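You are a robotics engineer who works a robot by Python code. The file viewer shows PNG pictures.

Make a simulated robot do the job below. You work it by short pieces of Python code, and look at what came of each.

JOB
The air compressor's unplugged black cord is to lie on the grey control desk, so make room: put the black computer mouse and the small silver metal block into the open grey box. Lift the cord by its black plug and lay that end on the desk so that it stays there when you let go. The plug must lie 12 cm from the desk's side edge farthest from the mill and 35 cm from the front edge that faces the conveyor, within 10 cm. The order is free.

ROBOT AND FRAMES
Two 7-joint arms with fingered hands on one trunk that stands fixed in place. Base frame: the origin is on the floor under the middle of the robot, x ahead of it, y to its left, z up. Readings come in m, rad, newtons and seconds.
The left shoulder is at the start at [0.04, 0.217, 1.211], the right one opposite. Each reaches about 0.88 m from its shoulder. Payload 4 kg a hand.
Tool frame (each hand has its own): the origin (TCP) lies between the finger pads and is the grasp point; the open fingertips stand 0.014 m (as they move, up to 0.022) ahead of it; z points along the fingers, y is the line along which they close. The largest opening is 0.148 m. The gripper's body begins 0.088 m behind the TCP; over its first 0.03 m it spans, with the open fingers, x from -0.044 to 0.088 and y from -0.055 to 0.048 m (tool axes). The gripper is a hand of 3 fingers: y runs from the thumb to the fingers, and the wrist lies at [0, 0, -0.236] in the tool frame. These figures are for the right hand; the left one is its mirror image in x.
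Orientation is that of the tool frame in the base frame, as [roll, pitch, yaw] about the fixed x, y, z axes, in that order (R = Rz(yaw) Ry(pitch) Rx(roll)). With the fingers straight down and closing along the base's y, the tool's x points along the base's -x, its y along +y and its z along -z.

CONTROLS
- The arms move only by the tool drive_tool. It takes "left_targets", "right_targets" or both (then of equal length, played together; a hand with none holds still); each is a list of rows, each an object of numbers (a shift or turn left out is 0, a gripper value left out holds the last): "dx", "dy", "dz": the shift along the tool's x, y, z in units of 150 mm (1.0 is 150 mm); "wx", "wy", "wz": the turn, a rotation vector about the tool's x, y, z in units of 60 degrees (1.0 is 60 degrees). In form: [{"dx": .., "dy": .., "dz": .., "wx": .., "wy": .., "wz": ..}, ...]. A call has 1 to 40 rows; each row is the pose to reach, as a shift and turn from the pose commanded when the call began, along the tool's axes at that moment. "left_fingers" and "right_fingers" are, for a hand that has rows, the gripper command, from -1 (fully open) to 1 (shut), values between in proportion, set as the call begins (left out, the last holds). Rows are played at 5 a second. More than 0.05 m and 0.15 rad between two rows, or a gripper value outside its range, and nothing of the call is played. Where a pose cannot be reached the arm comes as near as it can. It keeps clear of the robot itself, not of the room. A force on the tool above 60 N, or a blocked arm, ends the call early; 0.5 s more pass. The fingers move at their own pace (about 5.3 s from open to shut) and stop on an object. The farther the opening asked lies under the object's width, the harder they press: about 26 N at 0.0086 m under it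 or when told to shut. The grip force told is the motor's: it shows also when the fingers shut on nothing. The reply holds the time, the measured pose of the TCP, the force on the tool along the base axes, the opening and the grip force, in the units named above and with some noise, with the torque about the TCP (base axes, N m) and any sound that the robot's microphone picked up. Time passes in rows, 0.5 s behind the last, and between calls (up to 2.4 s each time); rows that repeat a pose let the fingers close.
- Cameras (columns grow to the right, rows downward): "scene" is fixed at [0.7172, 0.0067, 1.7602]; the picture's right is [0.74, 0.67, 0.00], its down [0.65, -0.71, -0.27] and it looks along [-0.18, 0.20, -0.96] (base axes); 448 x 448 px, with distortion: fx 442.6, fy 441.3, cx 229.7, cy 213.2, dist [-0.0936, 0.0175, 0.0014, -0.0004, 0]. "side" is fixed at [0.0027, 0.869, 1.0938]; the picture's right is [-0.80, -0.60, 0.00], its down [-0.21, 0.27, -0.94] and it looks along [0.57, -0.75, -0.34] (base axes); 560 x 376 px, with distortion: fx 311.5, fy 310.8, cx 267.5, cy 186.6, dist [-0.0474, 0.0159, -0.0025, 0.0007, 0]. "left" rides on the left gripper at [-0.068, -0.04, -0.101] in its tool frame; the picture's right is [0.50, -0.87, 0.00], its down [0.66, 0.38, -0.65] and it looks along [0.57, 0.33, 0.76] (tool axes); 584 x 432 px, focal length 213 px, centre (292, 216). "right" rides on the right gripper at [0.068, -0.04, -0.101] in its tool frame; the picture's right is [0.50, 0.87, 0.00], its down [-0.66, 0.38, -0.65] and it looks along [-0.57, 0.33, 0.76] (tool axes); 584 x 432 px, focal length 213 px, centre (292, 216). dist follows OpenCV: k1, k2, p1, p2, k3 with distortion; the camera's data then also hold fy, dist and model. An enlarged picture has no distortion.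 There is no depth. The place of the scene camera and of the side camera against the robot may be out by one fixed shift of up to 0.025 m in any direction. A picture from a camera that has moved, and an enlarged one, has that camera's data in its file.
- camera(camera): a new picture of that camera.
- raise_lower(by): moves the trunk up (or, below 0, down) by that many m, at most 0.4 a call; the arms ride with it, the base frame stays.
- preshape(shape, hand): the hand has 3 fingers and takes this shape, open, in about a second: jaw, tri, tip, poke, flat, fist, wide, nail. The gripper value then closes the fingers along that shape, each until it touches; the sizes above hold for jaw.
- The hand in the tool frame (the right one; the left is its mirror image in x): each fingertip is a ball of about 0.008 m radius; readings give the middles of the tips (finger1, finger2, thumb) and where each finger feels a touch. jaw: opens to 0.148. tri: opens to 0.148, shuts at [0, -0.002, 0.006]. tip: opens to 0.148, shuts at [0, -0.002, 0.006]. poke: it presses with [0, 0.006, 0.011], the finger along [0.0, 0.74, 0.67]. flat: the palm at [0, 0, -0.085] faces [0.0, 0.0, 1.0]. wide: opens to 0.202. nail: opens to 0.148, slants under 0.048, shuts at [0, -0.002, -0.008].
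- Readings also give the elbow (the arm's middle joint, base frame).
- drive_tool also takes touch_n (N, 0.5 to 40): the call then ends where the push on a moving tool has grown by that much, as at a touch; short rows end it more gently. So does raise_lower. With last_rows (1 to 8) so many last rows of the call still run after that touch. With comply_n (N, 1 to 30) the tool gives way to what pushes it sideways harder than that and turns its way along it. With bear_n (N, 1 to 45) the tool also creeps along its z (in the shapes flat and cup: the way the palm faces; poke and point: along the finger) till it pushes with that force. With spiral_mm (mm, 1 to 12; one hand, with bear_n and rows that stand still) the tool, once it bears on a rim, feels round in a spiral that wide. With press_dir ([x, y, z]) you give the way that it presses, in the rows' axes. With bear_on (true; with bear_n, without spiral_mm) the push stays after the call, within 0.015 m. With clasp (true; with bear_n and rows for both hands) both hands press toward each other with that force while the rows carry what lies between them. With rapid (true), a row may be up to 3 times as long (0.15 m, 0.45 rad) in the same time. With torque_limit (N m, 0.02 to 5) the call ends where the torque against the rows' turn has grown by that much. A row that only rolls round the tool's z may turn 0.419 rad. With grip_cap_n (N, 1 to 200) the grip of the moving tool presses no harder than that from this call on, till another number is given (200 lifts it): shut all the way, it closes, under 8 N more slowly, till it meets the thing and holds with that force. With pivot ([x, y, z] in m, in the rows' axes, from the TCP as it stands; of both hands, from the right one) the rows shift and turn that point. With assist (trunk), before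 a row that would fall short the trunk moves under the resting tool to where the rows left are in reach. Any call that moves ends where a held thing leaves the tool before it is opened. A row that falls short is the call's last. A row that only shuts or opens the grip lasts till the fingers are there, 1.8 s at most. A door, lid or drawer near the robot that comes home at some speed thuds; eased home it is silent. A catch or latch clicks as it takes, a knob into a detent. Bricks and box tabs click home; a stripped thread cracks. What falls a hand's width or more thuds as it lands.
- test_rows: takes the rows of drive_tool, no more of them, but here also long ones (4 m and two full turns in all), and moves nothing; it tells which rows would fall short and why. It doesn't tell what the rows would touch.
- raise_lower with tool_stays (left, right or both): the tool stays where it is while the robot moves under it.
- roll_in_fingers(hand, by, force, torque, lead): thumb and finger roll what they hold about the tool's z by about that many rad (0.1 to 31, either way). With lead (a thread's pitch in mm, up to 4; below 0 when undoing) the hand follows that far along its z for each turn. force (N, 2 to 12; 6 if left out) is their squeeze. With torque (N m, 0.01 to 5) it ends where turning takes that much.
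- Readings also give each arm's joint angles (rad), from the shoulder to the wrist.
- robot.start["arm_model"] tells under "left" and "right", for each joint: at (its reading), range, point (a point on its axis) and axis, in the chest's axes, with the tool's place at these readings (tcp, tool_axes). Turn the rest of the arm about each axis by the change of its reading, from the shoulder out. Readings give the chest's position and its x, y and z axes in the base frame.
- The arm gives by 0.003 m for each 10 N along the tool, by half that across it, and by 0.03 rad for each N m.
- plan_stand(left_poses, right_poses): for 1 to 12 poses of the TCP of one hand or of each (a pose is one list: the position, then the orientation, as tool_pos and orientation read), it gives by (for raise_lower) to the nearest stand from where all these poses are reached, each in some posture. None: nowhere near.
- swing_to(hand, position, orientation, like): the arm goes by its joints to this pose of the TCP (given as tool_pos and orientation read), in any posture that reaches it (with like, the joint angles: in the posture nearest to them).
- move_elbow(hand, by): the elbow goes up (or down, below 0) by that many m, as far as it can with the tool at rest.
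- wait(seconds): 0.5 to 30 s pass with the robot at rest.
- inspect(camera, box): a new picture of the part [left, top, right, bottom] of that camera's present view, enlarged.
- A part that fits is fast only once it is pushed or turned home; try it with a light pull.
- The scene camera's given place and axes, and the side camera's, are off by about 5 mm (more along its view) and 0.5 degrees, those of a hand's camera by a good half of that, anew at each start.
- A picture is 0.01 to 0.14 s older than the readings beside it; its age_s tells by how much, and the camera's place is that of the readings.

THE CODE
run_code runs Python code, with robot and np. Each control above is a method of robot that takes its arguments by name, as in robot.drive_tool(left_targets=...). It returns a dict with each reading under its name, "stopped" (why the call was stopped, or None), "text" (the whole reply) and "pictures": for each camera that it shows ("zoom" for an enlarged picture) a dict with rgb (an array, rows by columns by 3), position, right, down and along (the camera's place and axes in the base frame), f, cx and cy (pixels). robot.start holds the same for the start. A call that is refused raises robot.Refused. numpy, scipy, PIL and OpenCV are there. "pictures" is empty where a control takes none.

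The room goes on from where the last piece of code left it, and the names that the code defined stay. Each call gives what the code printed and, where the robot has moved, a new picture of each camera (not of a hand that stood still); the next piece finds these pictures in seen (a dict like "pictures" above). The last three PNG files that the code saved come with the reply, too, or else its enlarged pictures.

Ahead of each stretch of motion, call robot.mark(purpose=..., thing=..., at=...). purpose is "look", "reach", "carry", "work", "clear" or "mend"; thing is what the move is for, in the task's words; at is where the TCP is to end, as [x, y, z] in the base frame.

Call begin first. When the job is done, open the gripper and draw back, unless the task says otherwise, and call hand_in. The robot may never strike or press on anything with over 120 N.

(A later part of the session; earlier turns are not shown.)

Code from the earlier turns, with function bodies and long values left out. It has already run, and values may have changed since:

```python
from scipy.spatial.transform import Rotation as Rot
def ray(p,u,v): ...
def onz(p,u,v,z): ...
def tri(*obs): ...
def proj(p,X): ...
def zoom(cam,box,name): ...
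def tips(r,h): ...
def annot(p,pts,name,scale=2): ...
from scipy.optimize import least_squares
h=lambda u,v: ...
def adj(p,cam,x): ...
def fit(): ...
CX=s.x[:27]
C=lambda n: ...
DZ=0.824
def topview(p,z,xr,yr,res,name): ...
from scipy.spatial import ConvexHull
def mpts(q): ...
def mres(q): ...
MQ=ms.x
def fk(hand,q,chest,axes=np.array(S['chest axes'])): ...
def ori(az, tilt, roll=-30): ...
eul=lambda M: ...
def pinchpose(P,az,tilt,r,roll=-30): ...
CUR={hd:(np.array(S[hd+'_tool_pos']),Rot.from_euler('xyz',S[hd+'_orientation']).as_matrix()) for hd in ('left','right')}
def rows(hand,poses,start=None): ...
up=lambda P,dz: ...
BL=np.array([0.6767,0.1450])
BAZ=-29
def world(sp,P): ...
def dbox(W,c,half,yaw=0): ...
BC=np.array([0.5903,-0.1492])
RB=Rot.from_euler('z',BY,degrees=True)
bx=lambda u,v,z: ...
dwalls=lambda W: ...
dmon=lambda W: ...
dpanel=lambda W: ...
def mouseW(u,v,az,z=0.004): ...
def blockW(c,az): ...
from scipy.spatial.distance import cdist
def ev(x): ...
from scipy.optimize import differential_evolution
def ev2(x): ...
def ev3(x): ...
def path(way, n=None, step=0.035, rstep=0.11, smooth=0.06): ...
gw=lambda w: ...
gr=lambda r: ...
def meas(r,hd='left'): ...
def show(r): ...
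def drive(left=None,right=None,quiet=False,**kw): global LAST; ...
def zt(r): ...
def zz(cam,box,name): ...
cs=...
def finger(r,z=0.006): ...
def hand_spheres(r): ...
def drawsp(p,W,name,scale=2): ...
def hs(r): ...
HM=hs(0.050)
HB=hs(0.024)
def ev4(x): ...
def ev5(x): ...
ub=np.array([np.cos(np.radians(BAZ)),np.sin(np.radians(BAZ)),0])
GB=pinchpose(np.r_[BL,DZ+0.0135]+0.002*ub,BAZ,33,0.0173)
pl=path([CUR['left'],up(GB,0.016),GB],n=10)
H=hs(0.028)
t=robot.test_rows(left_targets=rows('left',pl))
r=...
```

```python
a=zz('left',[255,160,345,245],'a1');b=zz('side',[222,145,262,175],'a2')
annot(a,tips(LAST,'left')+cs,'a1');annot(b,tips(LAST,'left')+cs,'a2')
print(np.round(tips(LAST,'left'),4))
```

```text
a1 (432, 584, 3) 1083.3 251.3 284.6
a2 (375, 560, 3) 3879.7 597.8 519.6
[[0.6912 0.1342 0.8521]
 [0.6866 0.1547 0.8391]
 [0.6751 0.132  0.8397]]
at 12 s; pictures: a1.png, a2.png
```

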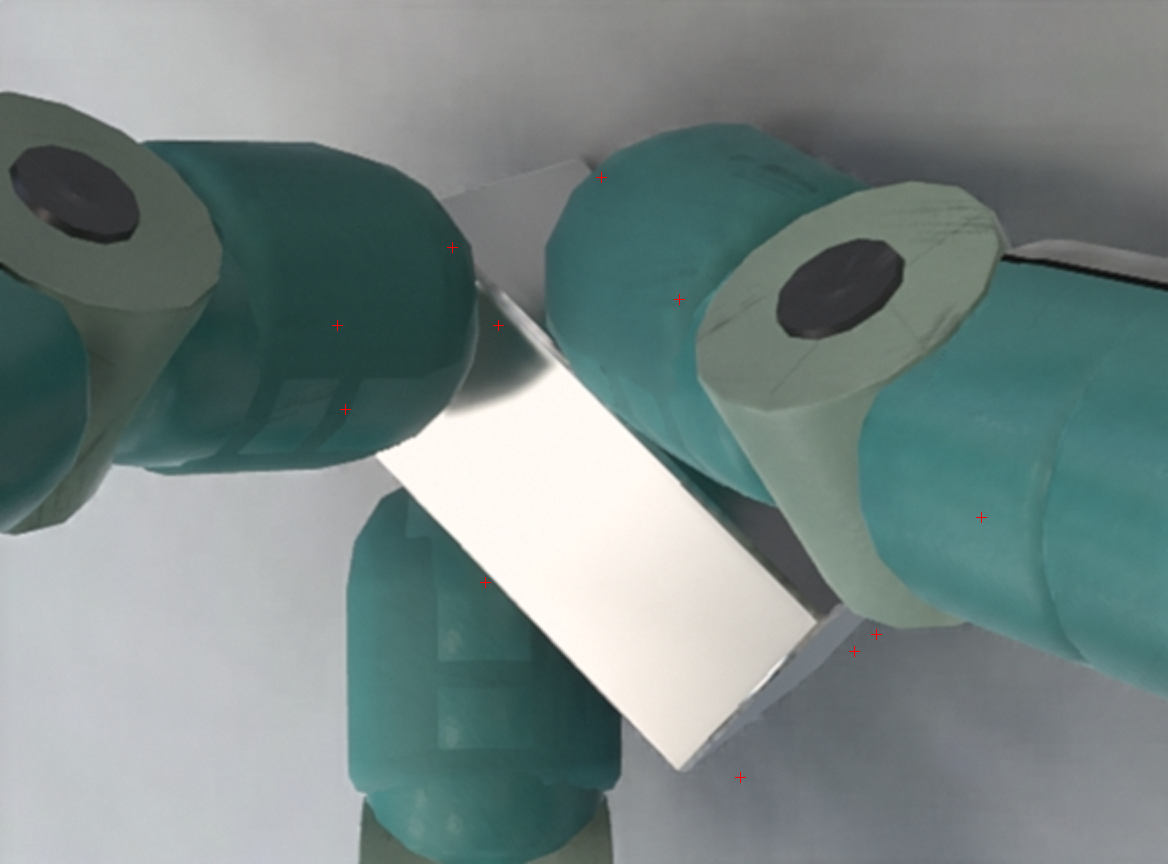

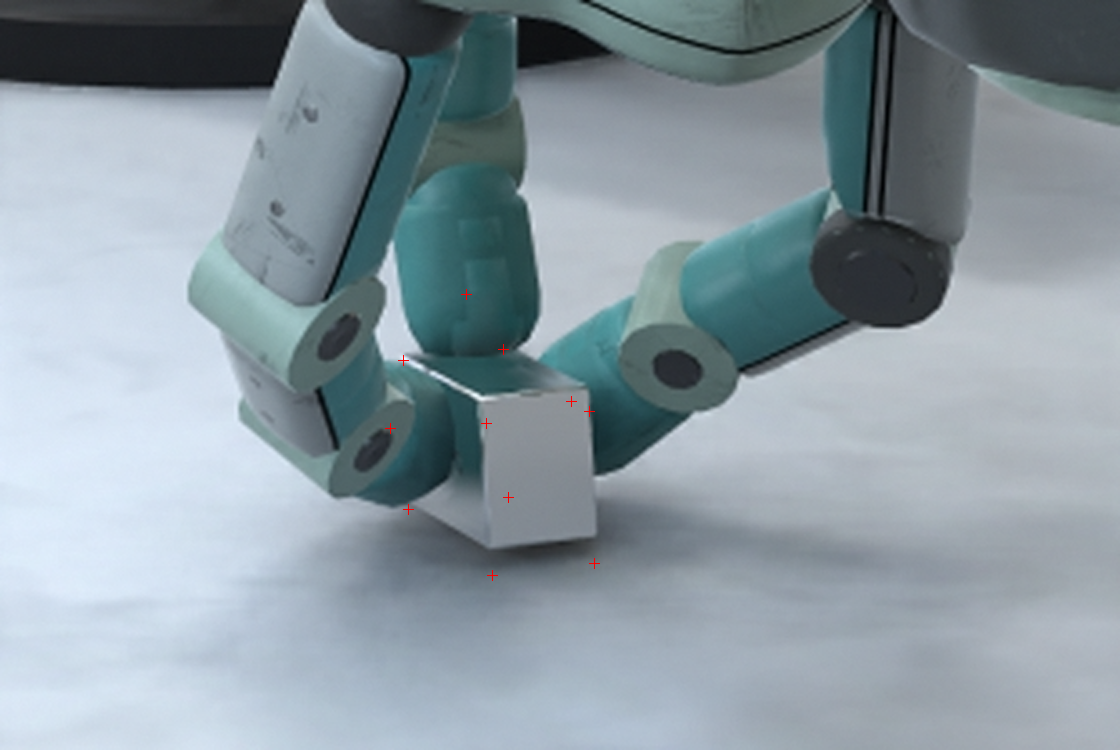

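```python
PB=pinchpose(bx(0.036,-0.038,DZ+0.003+0.0135),-41,34,0.0173)
G=CUR['left']
Mmid=ori(-35,33)
pl=path([G,(G[0]+[-0.012,0,0.06],G[1]),(np.array([0.615,0.02,0.955]),Mmid),up(PB,0.105),up(PB,0.045)],n=20,smooth=0.05)
H=hs(0.015)
for P in pl:
    W=world(H,P);print(P[0].round(3),round(dwalls(W),3),round(dmon(W),3))
print('final',dwalls(world(hs(0.024),PB)))
t=robot.test_rows(left_targets=rows('left',pl+[PB]));print(t['text'])
assert 'every row is in reach' in t['text'] and min(dmon(world(H,P)) for P in pl)>0.03
robot.mark(purpose='carry',thing='small silver metal block',at=PB[0].tolist())
r=drive(pl)
rim=[bx(i*0.0765,j*0.0798,z) for i in (-1,1) for j in (-1,1) for z in (0.8836,)]+[bx(i*0.0735,j*0.0768,DZ+.003) for i in (-1,1) for j in (-1,1)]
a=adj(robot.camera(camera='left')['pictures']['left'],'left',CX);annot(a,rim,'a1')
b=zz('scene',[50,275,200,425],'a2');annot(b,rim,'a2')
```

```text
[0.681 0.142 0.851] 0.155 0.096
[0.679 0.142 0.86 ] 0.16 0.097
[0.676 0.141 0.875] 0.168 0.099
[0.671 0.138 0.894] 0.177 0.1
[0.662 0.124 0.911] 0.168 0.099
[0.651 0.1   0.924] 0.148 0.083
[0.639 0.073 0.934] 0.126 0.064
[0.627 0.046 0.944] 0.106 0.054
[0.619 0.018 0.952] 0.087 0.052
[ 0.618 -0.012  0.955] 0.068 0.054
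[ 0.62  -0.043  0.955] 0.055 0.052
[ 0.623 -0.074  0.955] 0.053 0.049
[ 0.625 -0.105  0.955] 0.058 0.047
[ 0.628 -0.136  0.955] 0.059 0.052
[ 0.63  -0.164  0.953] 0.056 0.058
[ 0.632 -0.181  0.941] 0.046 0.059
[ 0.632 -0.185  0.924] 0.032 0.06
[ 0.632 -0.186  0.909] 0.023 0.06
[ 0.632 -0.186  0.899] 0.019 0.06
[ 0.632 -0.186  0.895] 0.019 0.06
final 0.00828782357292127
every row is in reach
left fingertips at the last pose, as now bent (base frame): [[0.64, -0.195, 0.854], [0.64, -0.174, 0.841], [0.624, -0.194, 0.841]]
stopped: None
time: 16.7
left_tool_pos: [0.6319, -0.1872, 0.8942]
left_orientation: [2.813, 0.506, 1.813]
left_wrist_force: [0.2, 0.2, -1.1]
left_ft_torque: [0.0, 0.0, -0.01]
left_gripper_width: 0.0136
left_grasp_force: 11.7
left_shape: jaw
left_fingertips: [[-0.0093, 0.006, 0.0044], [0.0154, 0.0083, 0.0056], [-0.0002, -0.0127, 0.0051]]
left_touch: [[-0.0053, 0.003, 0.0089], [0.0119, 0.0035, 0.0061], [0.0034, -0.0077, 0.0048]]
left_joint angles: [1.456, -0.11, -1.36, 1.112, -2.461, 1.405, -1.983]
left_elbow: [0.3991, 0.1439, 1.057]
left joints allow a turn about the tool's z of: [1.222, -5.236]
chest position: [0.0049, -0.0024, 1.0913]
err [-0.0004 -0.0007 -0.0011] [ 0.    -0.003 -0.003]
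a2 (448, 448, 3) 1256.6 530.3 -176.3
at 17 s; pictures: scene, left, side, a1.png, a2.png
```

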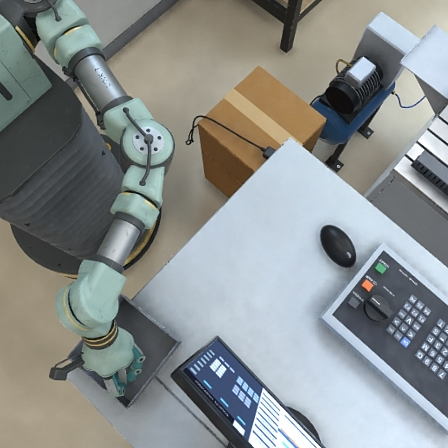

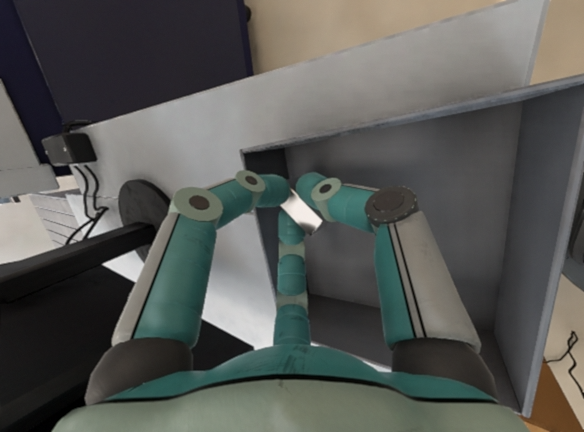

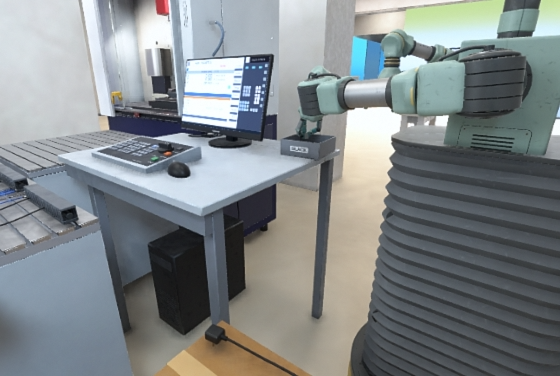

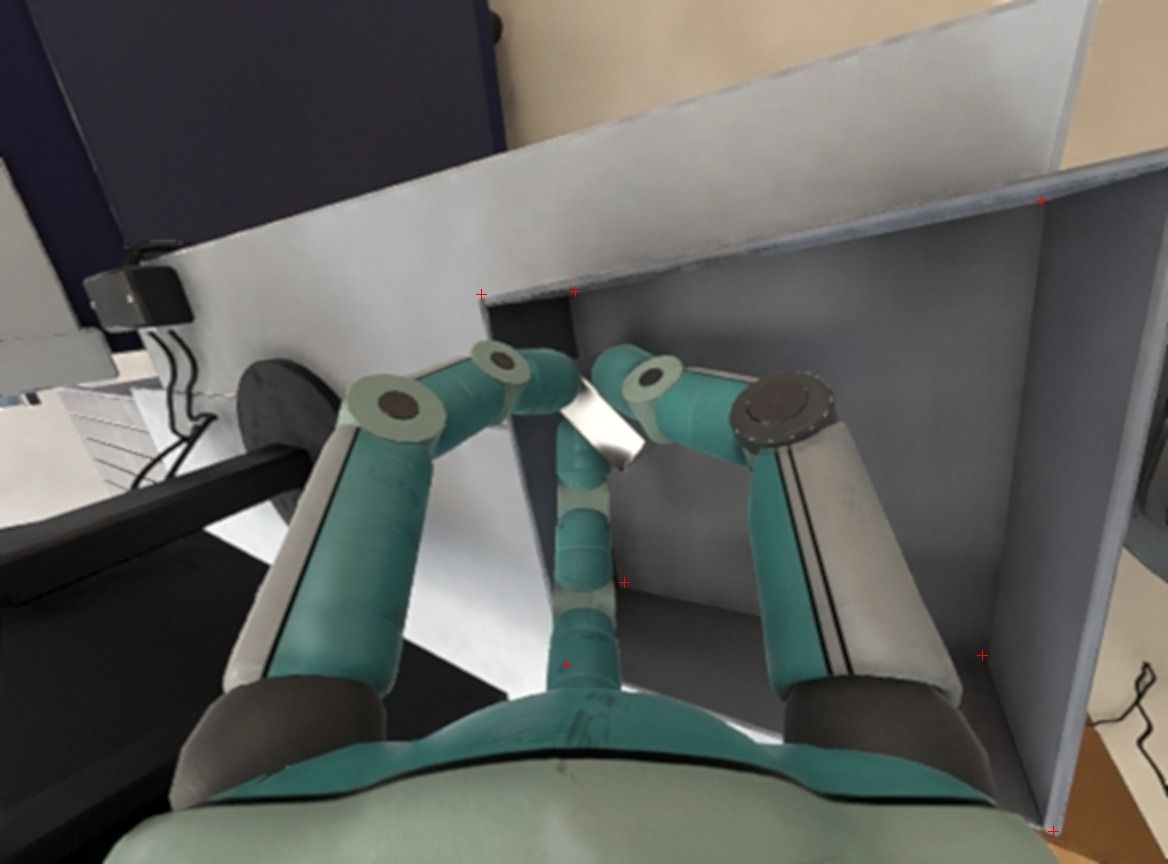

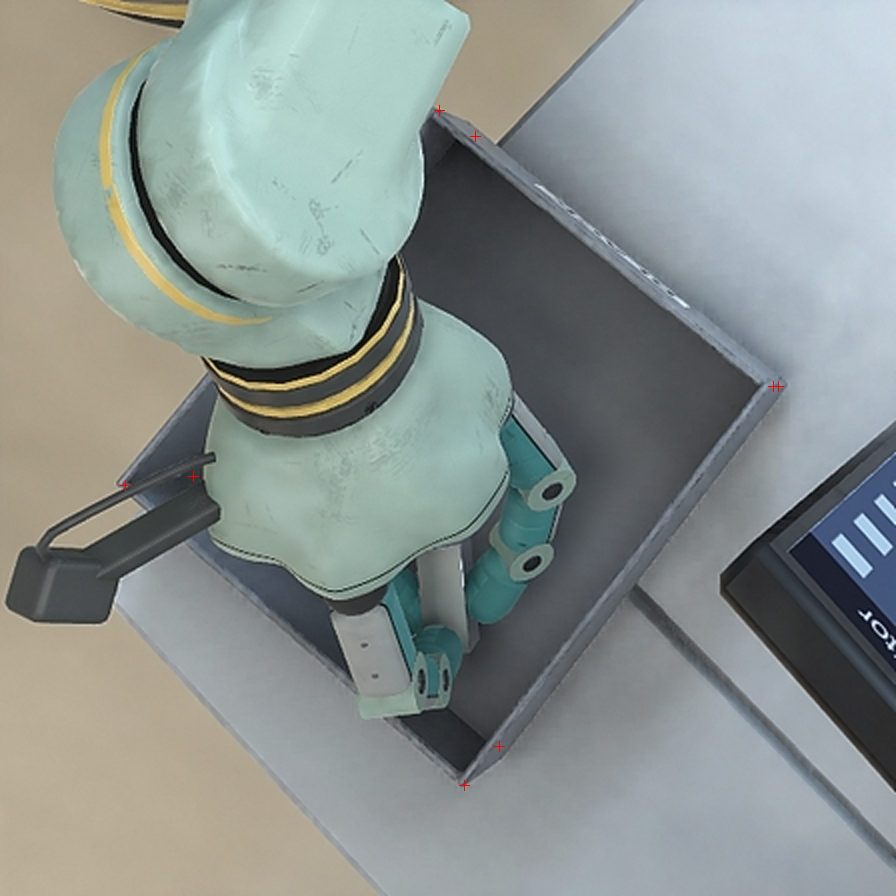

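```python
r=drive(path([CUR['left'],up(PB,-0.001)],n=10),touch_n=2.0)
print(meas(r)[0]-PB[0])
if abs(meas(r)[0][2]-PB[0][2])<0.006:
    robot.mark(purpose='clear',thing='small silver metal block',at=(PB[0]+[-0.015,0.015,0.09]).tolist())
    r=drive([CUR['left']]*3,left_fingers=gr(0.024))
b=zz('scene',[50,275,200,425],'a2')
```

```text
stopped: stopped in row 10 (left hand): the force on the tool changed by as much as was asked; the commanded pose now lies on the row's line, as far along as the tool got
time: 19.5
left_tool_pos: [0.6324, -0.1882, 0.8536]
left_orientation: [2.812, 0.506, 1.813]
left_wrist_force: [-0.2, 0.4, -0.2]
left_ft_torque: [-0.04, -0.04, -0.01]
left_gripper_width: 0.0135
left_grasp_force: 11.9
left_shape: jaw
left_fingertips: [[-0.009, 0.006, 0.0035], [0.013, 0.0094, 0.0049], [-0.0002, -0.0127, 0.0051]]
left_touch: [[-0.0058, 0.0033, 0.0088], [0.0105, 0.0046, 0.0048], [0.003, -0.0087, 0.004]]
left_joint angles: [1.389, -0.11, -1.389, 1.1, -2.485, 1.335, -1.957]
left_elbow: [0.3955, 0.147, 1.033]
left joints allow a turn about the tool's z of: [1.222, -5.236]
chest position: [0.0049, -0.0024, 1.0912]
stopped in row 10 (left hand): the force on the tool changed by as much as was asked; the commanded pose now lies on the row's line, as far along as the tool got
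err [0. 0. 0.] [0. 0. 0.]
[ 0.00010574 -0.00171036  0.00328876]
stopped: None
time: 21.0
left_tool_pos: [0.6324, -0.1882, 0.8538]
left_orientation: [2.813, 0.506, 1.813]
left_wrist_force: [0.0, 0.2, -0.3]
left_mean force: [-0.02, 0.23, -0.19]
left_ft_torque: [-0.02, 0.02, -0.03]
left_gripper_width: 0.032
left_grasp_force: 0.1
left_shape: jaw
left_fingertips: [[-0.0201, 0.0117, 0.0056], [0.0209, 0.0124, 0.0056], [0.0003, -0.0239, 0.0059]]
left_joint angles: [1.389, -0.11, -1.389, 1.1, -2.485, 1.335, -1.957]
left_elbow: [0.3955, 0.147, 1.033]
left joints allow a turn about the tool's z of: [1.222, -5.236]
chest position: [0.0048, -0.0024, 1.0912]
err [0.     0.     0.0002] [-0.     0.001 -0.   ]
a2 (448, 448, 3) 1256.6 530.3 -176.3
at 21 s; pictures: scene, left, side, a2.png
```

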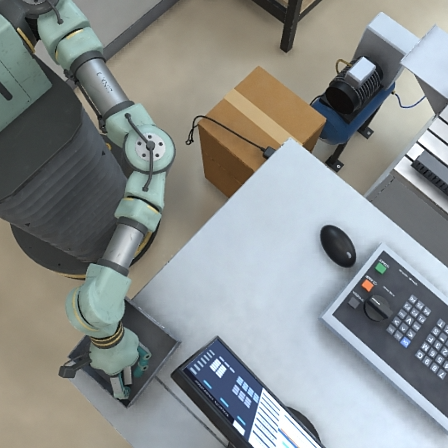

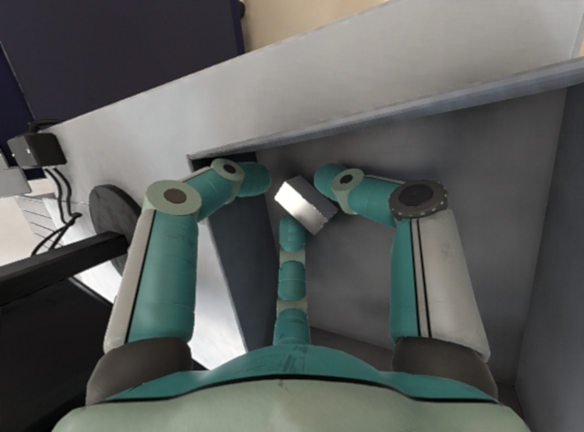

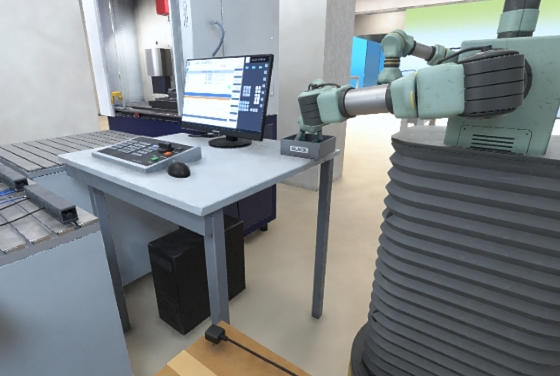

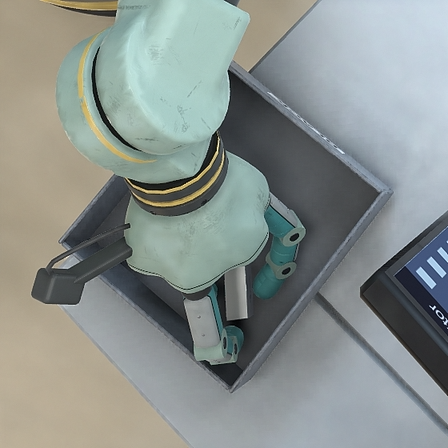

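```python
MAZ=-14.8;um=np.array([np.cos(np.radians(MAZ)),np.sin(np.radians(MAZ)),0])
GM=pinchpose(np.r_[MQ[:2],DZ+0.0152]+0.002*um,MAZ,33,0.044)
G=CUR['left']
OUT=(G[0]+[-0.022,0.03,0.085],ori(-39,34))
p1=path([G,(G[0]+[-0.006,0.006,0.035],G[1]),OUT],n=6)
PREM=(GM[0]+[-0.02,0,0.05],GM[1])
p2=path([OUT,(np.array([0.612,0.02,0.955]),ori(-30,34)),(np.array([0.71,0.25,0.945]),ori(-18,33)),PREM],n=20)
print([round(dwalls(world(hs(0.024),P)),3) for P in p1])
Wm0=np.c_[mpts(MQ),np.zeros(1440)]
for P in p2+[GM]:
    W=world(hs(0.054),P);print(P[0].round(3),round(dwalls(W),3),round(dmon(W),3),round(dpanel(W),3),round((cdist(W[:,:3],Wm0[:,:3]).min(1)-W[:,3]).min(),3))
t=robot.test_rows(left_targets=rows('left',p1+p2+[GM]));print(t['text'])
assert 'every row is in reach' in t['text'] and min(dmon(world(hs(0.054),P)) for P in p2)>0.025
robot.mark(purpose='clear',thing='small silver metal block',at=OUT[0].tolist())
r=drive(p1,quiet=True)
assert not r['stopped']
robot.mark(purpose='reach',thing='black computer mouse',at=GM[0].tolist())
r=drive(p2,left_fingers=gr(0.054))
a=zz('left',[170,80,410,280],'a1');b=zz('side',[140,120,230,190],'a2')
def outline(p,P):
    uv=proj(p,P).T;return list(P[ConvexHull(uv).vertices])
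annot(a,outline(a,mpts(MQ))+tips(r,'left'),'a1');annot(b,outline(b,mpts(MQ))+tips(r,'left'),'a2')
c=zz('scene',[50,275,200,425],'a3')
```

```text
[np.float64(0.009), np.float64(0.014), np.float64(0.024), np.float64(0.034), np.float64(0.047), np.float64(0.053)]
[ 0.61  -0.154  0.939] 0.041 0.066 0.33 0.399
[ 0.611 -0.143  0.94 ] 0.035 0.064 0.323 0.39
[ 0.611 -0.126  0.942] 0.029 0.053 0.312 0.376
[ 0.611 -0.102  0.944] 0.033 0.042 0.297 0.356
[ 0.611 -0.071  0.947] 0.04 0.04 0.28 0.332
[ 0.612 -0.036  0.95 ] 0.037 0.039 0.262 0.306
[ 0.614 -0.002  0.952] 0.053 0.036 0.246 0.279
[0.62  0.031 0.954] 0.076 0.03 0.23 0.251
[0.631 0.063 0.953] 0.102 0.04 0.212 0.222
[0.644 0.095 0.952] 0.128 0.066 0.194 0.191
[0.658 0.127 0.95 ] 0.156 0.098 0.17 0.161
[0.671 0.159 0.949] 0.184 0.107 0.152 0.132
[0.685 0.19  0.948] 0.212 0.123 0.139 0.106
[0.699 0.221 0.945] 0.241 0.145 0.126 0.083
[0.715 0.25  0.939] 0.268 0.167 0.109 0.063
[0.732 0.273 0.929] 0.289 0.186 0.09 0.046
[0.747 0.29  0.92 ] 0.304 0.202 0.074 0.036
[0.758 0.301 0.912] 0.315 0.213 0.064 0.032
[0.764 0.309 0.908] 0.32 0.22 0.06 0.031
[0.767 0.311 0.906] 0.323 0.222 0.059 0.031
[0.787 0.311 0.856] 0.31 0.222 0.011 0.008
every row is in reach
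left fingertips at the last pose, as now bent (base frame): [[0.808, 0.306, 0.864], [0.784, 0.334, 0.845], [0.774, 0.294, 0.845]]
err [-0.0018  0.0002 -0.0012] [0.007 0.001 0.003]
stopped: None
time: 27.1
left_tool_pos: [0.7656, 0.3121, 0.9064]
left_orientation: [2.831, 0.487, 2.278]
left_wrist_force: [-0.6, -0.1, 0.9]
left_ft_torque: [0.0, -0.02, 0.01]
left_gripper_width: 0.0916
left_grasp_force: 0.0
left_shape: jaw
left_fingertips: [[-0.0456, 0.0275, 0.007], [0.0461, 0.0269, 0.0062], [-0.0001, -0.0545, 0.006]]
left_joint angles: [1.506, 0.567, -1.295, 0.848, -2.149, 1.344, -2.478]
left_elbow: [0.364, 0.3888, 1.0754]
left joints allow a turn about the tool's z of: [0.524, -5.76]
chest position: [0.0055, -0.0005, 1.0868]
err [-0.0013  0.0007  0.0002] [ 0.001  0.005 -0.004]
a1 (432, 584, 3) 460.4 296.3 293.8
a2 (375, 560, 3) 1653.2 721.0 356.4
a3 (448, 448, 3) 1256.6 530.3 -176.3
at 27 s; pictures: scene, left, side, a1.png, a2.png, a3.png
```

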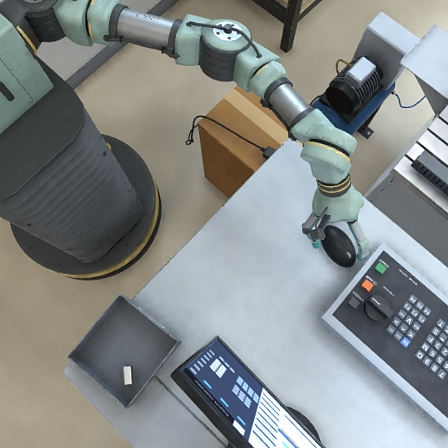

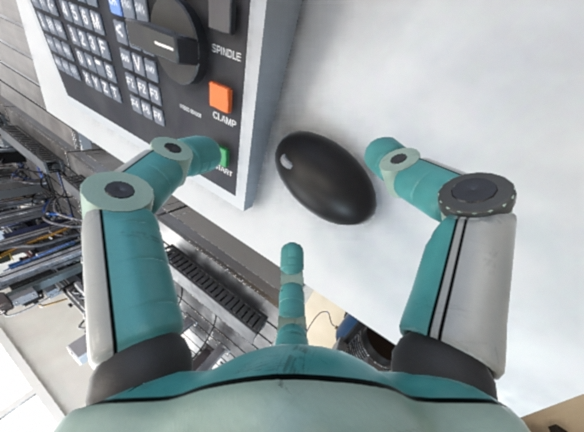

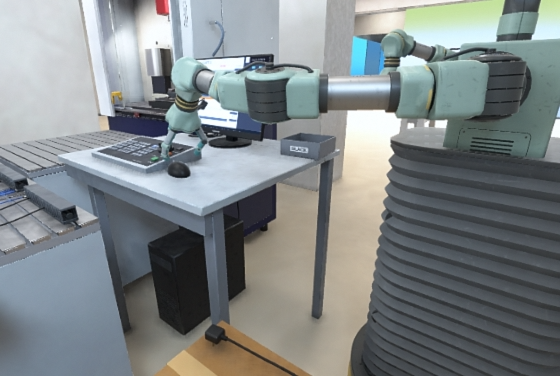

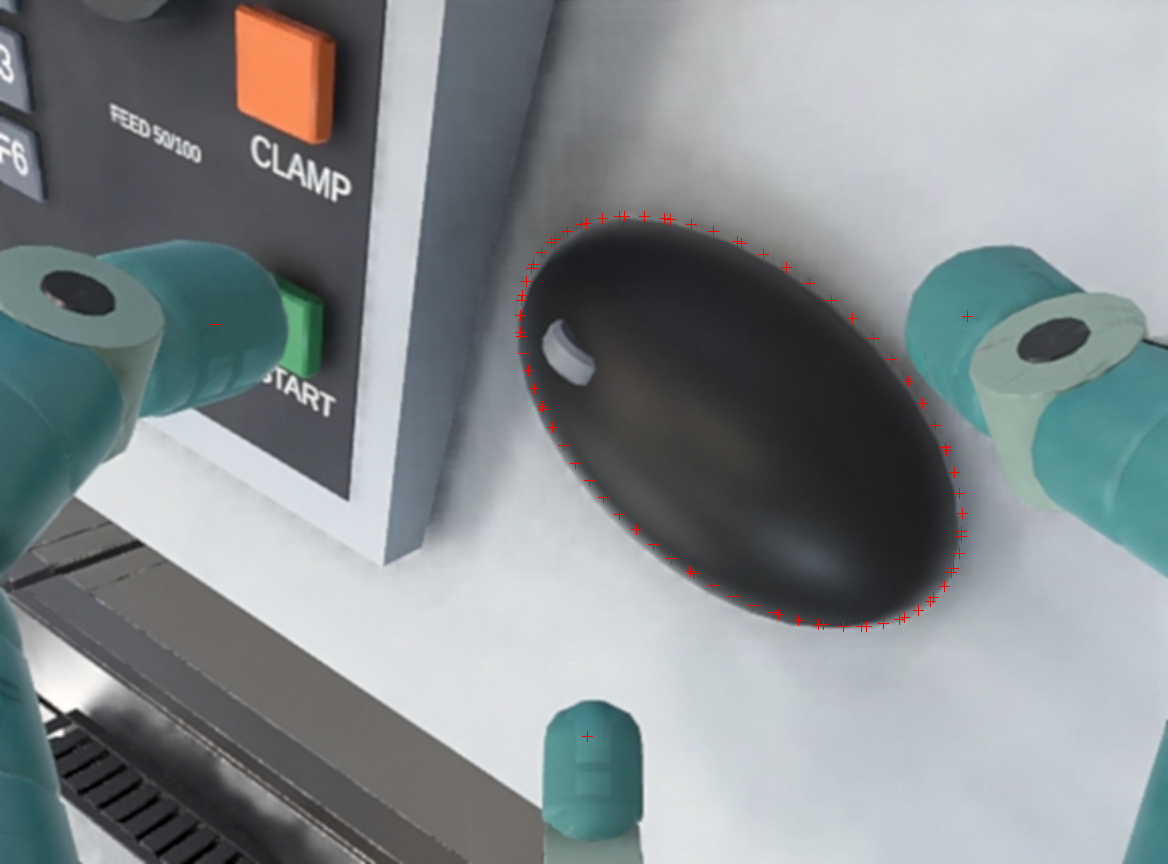

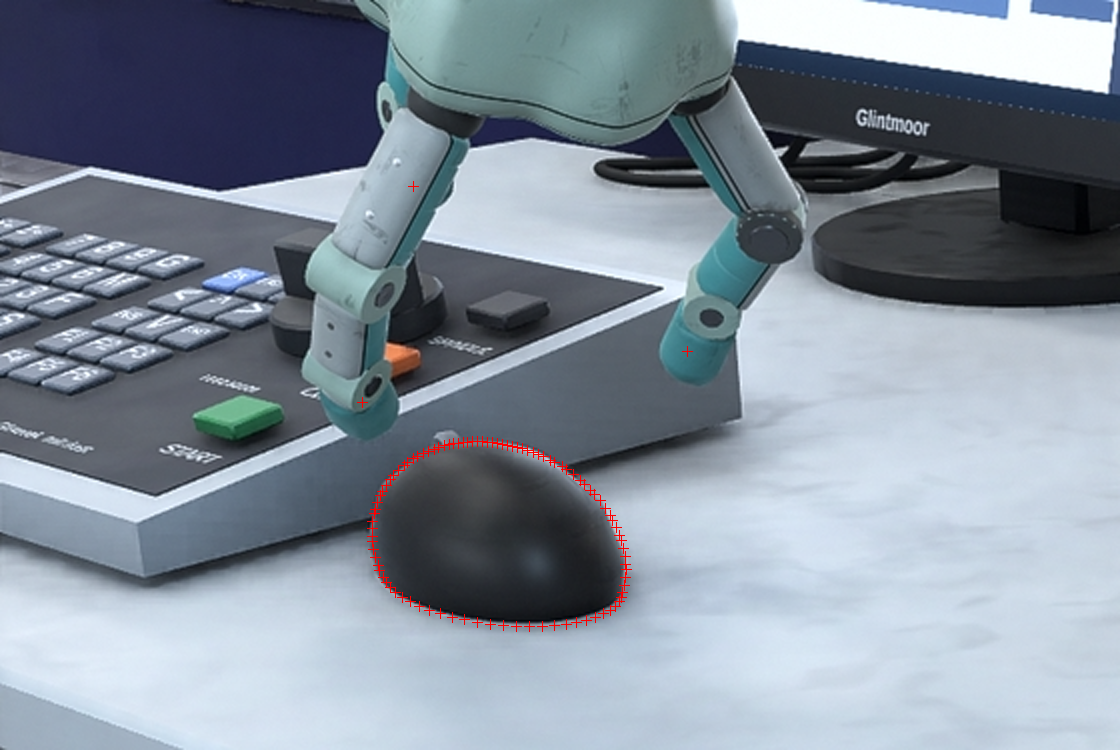

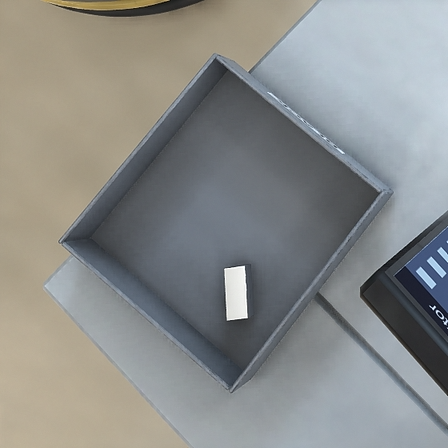

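```python
r=drive(path([CUR['left'],GM],n=10),touch_n=4,quiet=True)
if np.linalg.norm(meas(r)[0]-GM[0])<0.005:
    r=drive([CUR['left']]*8,left_fingers=1.0,grip_cap_n=12)
a=zz('left',[170,80,410,330],'a1');b=zz('side',[140,120,230,190],'a2')
annot(a,outline(a,mpts(MQ))+tips(r,'left'),'a1');annot(b,outline(b,mpts(MQ))+tips(r,'left'),'a2')
```

```text
err [-0.0006  0.0013 -0.    ] [ 0.001  0.005 -0.004]
stopped: None
time: 35.3
left_tool_pos: [0.7863, 0.311, 0.857]
left_orientation: [2.828, 0.486, 2.282]
left_wrist_force: [1.1, 0.3, 4.2]
left_mean force: [0.65, -0.18, 1.79]
left_ft_torque: [0.03, -0.04, -0.05]
left_gripper_width: 0.05
left_grasp_force: 12.1
left_shape: jaw
left_fingertips: [[-0.0119, 0.007, 0.0043], [0.0308, 0.0201, 0.0051], [0.0, -0.0382, 0.005]]
left_touch: [[-0.0073, 0.0051, 0.0087], [0.0308, 0.0153, 0.0063], [0.004, -0.0339, 0.0064]]
left_joint angles: [1.447, 0.459, -1.269, 0.614, -2.101, 1.23, -2.578]
left_elbow: [0.3788, 0.3533, 1.0587]
left joints allow a turn about the tool's z of: [0.349, -5.76]
chest position: [0.0052, -0.001, 1.0868]
err [-0.0006 -0.0004  0.0008] [0.004 0.004 0.001]
a1 (432, 584, 3) 368.3 295.5 235.0
a2 (375, 560, 3) 1653.2 721.0 356.4
at 35 s; pictures: scene, left, side, a1.png, a2.png
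```

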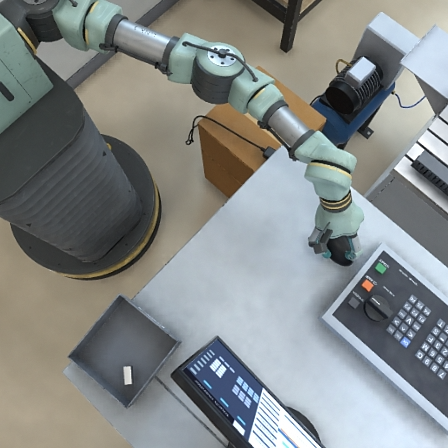

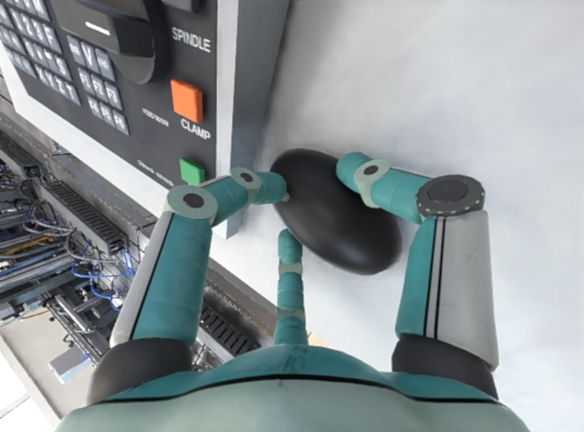

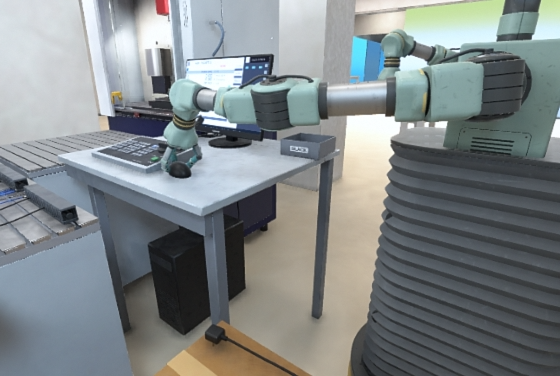

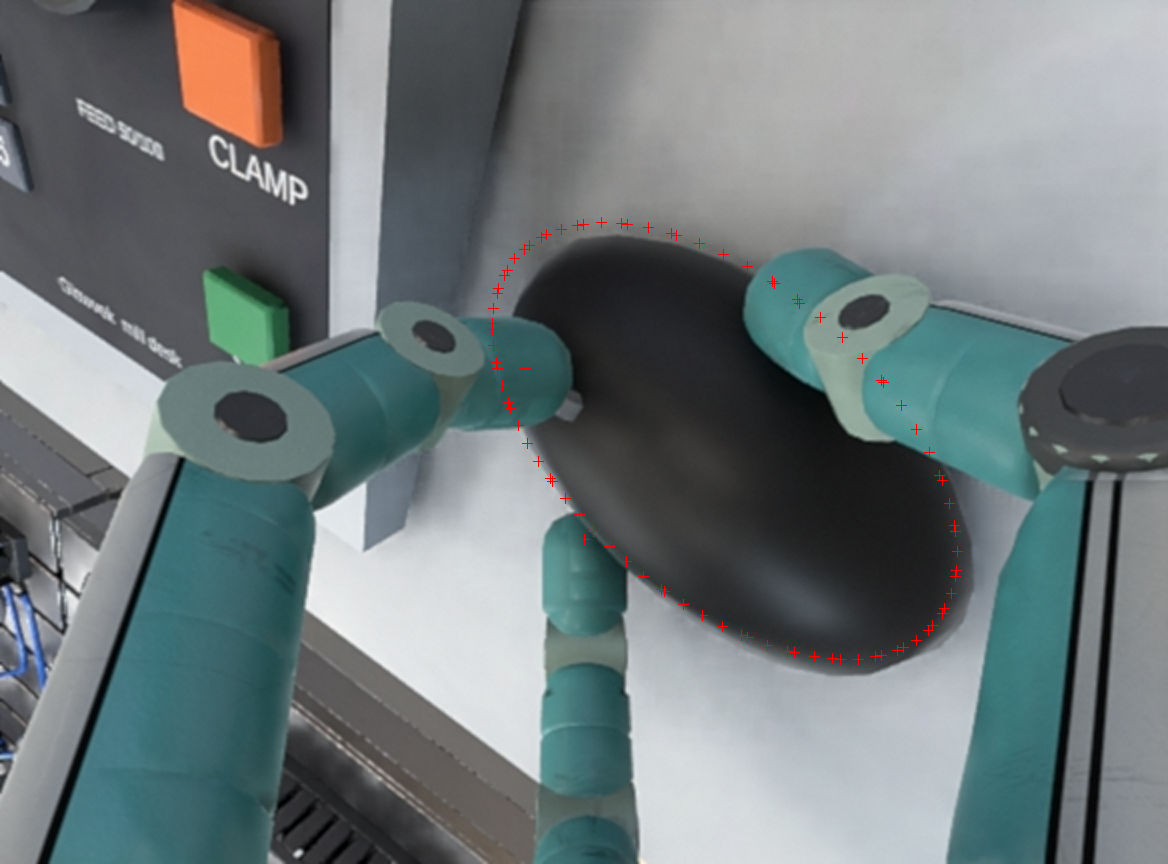

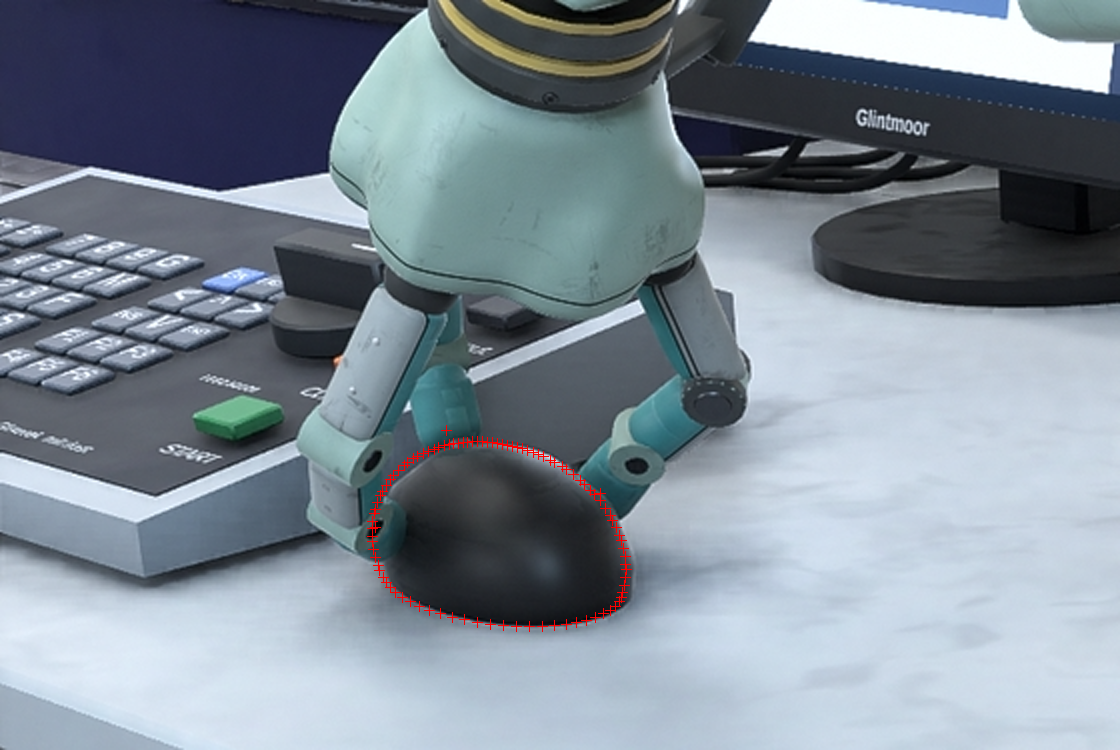

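```python
print('block in box',[ (RB.inv().apply(onz(C('a3'),u,v,DZ+0.0255)-np.r_[BC,0])).round(4) for u,v in [(224,268),(245,266),(247,318),(226,320)]])
PM=pinchpose(bx(-0.006,0.006,DZ+0.005+0.0152),15,33,0.044)
robot.mark(purpose='carry',thing='black computer mouse',at=PM[0].tolist())
G=CUR['left']
r=drive(path([G,(G[0]+[-0.008,0,0.025],G[1])],n=5))
a=zz('left',[170,80,410,330],'a1');b=zz('side',[140,120,230,190],'a2')
d=meas(r)[0]-GM[0]
annot(a,outline(a,mpts(MQ)+d)+tips(r,'left'),'a1');annot(b,outline(b,mpts(MQ)+d)+tips(r,'left'),'a2')
```

```text
block in box [array([ 0.0163, -0.0314,  0.8495]), array([ 0.0271, -0.0214,  0.8495]), array([ 0.0508, -0.0462,  0.8495]), array([ 0.0401, -0.0561,  0.8495])]
stopped: stopped in row 5 (left hand): the held thing left the tool; the commanded pose is now the measured one
time: 36.7
left_tool_pos: [0.778, 0.3118, 0.8813]
left_orientation: [2.829, 0.486, 2.286]
left_wrist_force: [0.0, 0.4, 0.4]
left_ft_torque: [0.0, -0.01, 0.02]
left_gripper_width: 0.0268
left_grasp_force: 0.0
left_shape: jaw
left_fingertips: [[-0.0054, 0.0027, 0.0056], [0.02, 0.0112, 0.0049], [-0.0005, -0.0256, 0.0053]]
left_joint angles: [1.478, 0.511, -1.293, 0.73, -2.122, 1.283, -2.515]
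left_elbow: [0.3747, 0.3697, 1.067]
left joints allow a turn about the tool's z of: [0.524, -5.76]
chest position: [0.0055, -0.0006, 1.0868]
stopped in row 5 (left hand): the held thing left the tool; the commanded pose is now the measured one
err [0. 0. 0.] [0. 0. 0.]
a1 (432, 584, 3) 368.3 295.5 235.0
a2 (375, 560, 3) 1653.2 721.0 356.4
at 38 s; pictures: scene, left, side, a1.png, a2.png
```

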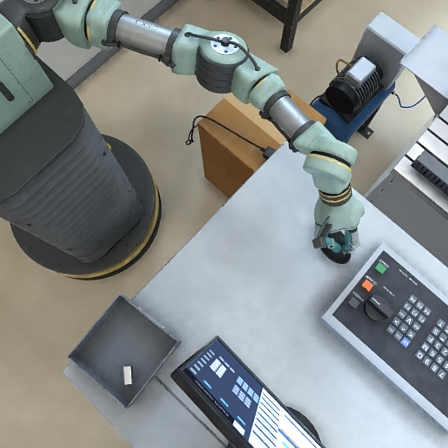

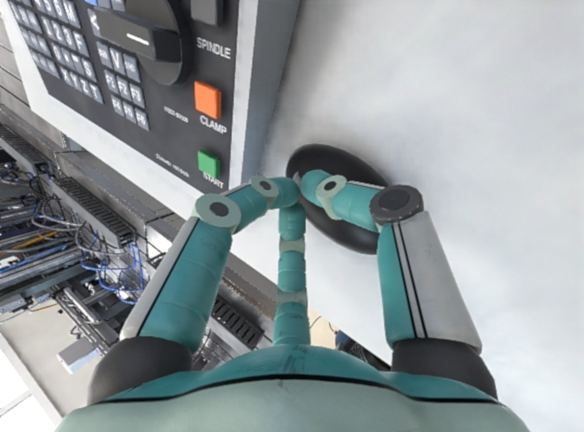

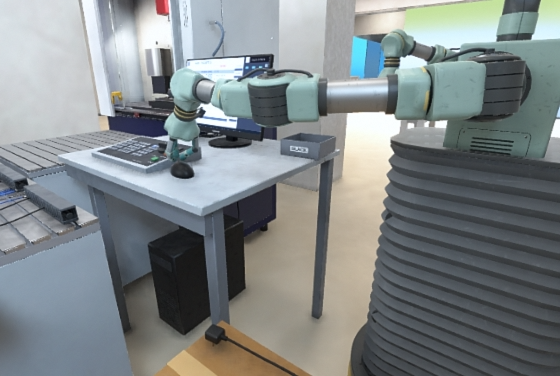

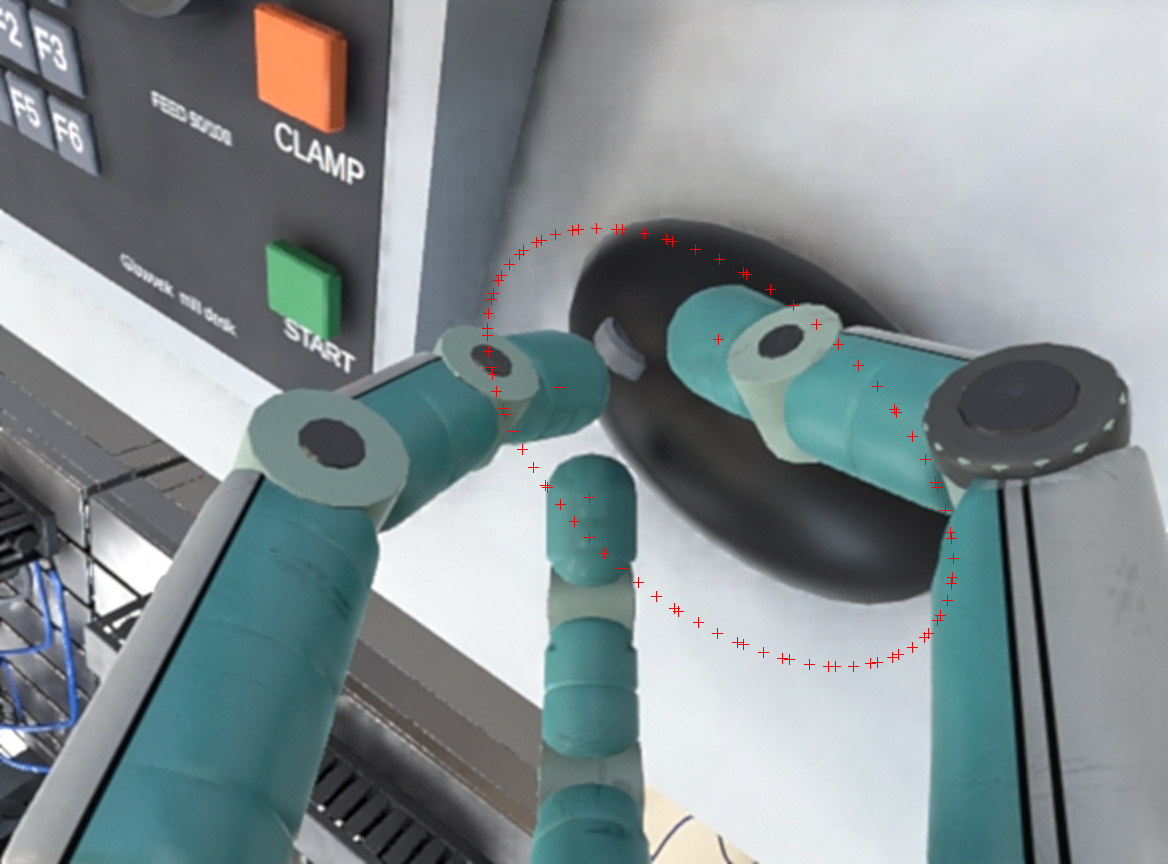

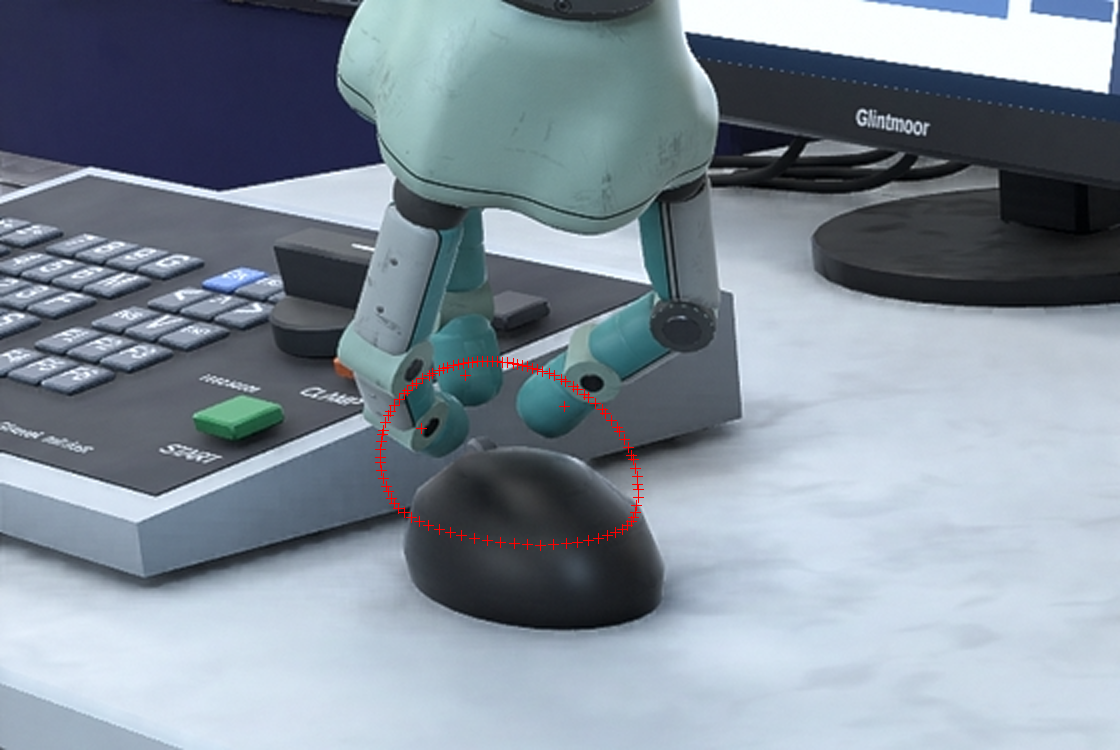

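```python
c=zz('scene',[300,210,370,280],'m2')
sil={'a2':[h(*p) for p in [(404,545),(412,498),(436,471),(520,447),(565,453),(608,477),(640,512),(664,570),(660,603),(625,622),(570,628),(500,621),(450,607),(412,580)]],
'a1':[h(*p) for p in [(570,320),(580,265),(612,232),(670,219),(740,230),(820,268),(610,440),(660,500),(730,560),(800,593),(870,604)]]}
f=lambda x:mres(np.r_[x,MQ[3:]])
m2=least_squares(f,[0.76,0.313,-0.26],x_scale=[.01,.01,.1],diff_step=1e-4);print(m2.x,np.degrees(m2.x[2]),np.abs(m2.fun).mean())
MQ2=np.r_[m2.x,MQ[3:]]
annot(C('a1'),outline(C('a1'),mpts(MQ2)),'a1');annot(c,outline(c,mpts(MQ2)),'m2')
MAZ=np.degrees(MQ2[2])
for t in (22,24,26,28,30):
    P=pinchpose(np.r_[MQ2[:2],DZ+0.013],MAZ,t,0.040)
    print(t,robot.test_rows(left_targets=rows('left',[P]))['text'].split('\n')[0])
```

```text
m2 (448, 448, 3) 2773.0 -441.5 22.1
[ 0.75698292  0.3145239  -0.2491915 ] -14.277621242444837 1.4058390904447275
22 left hand would fall short: row 1 (row 1: the arm is stretched; short by 0.007 m and 0.052 rad; no clear posture reaches the last pose from here; it does with the tool turned by [0.349, -0.349, 0.175] rad about the base axes; with assist the robot looks for a place from which the rows are in reach)
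24 every row is in reach
26 every row is in reach
28 every row is in reach
30 every row is in reach
at 38 s; pictures: scene, side, a1.png, m2.png
```

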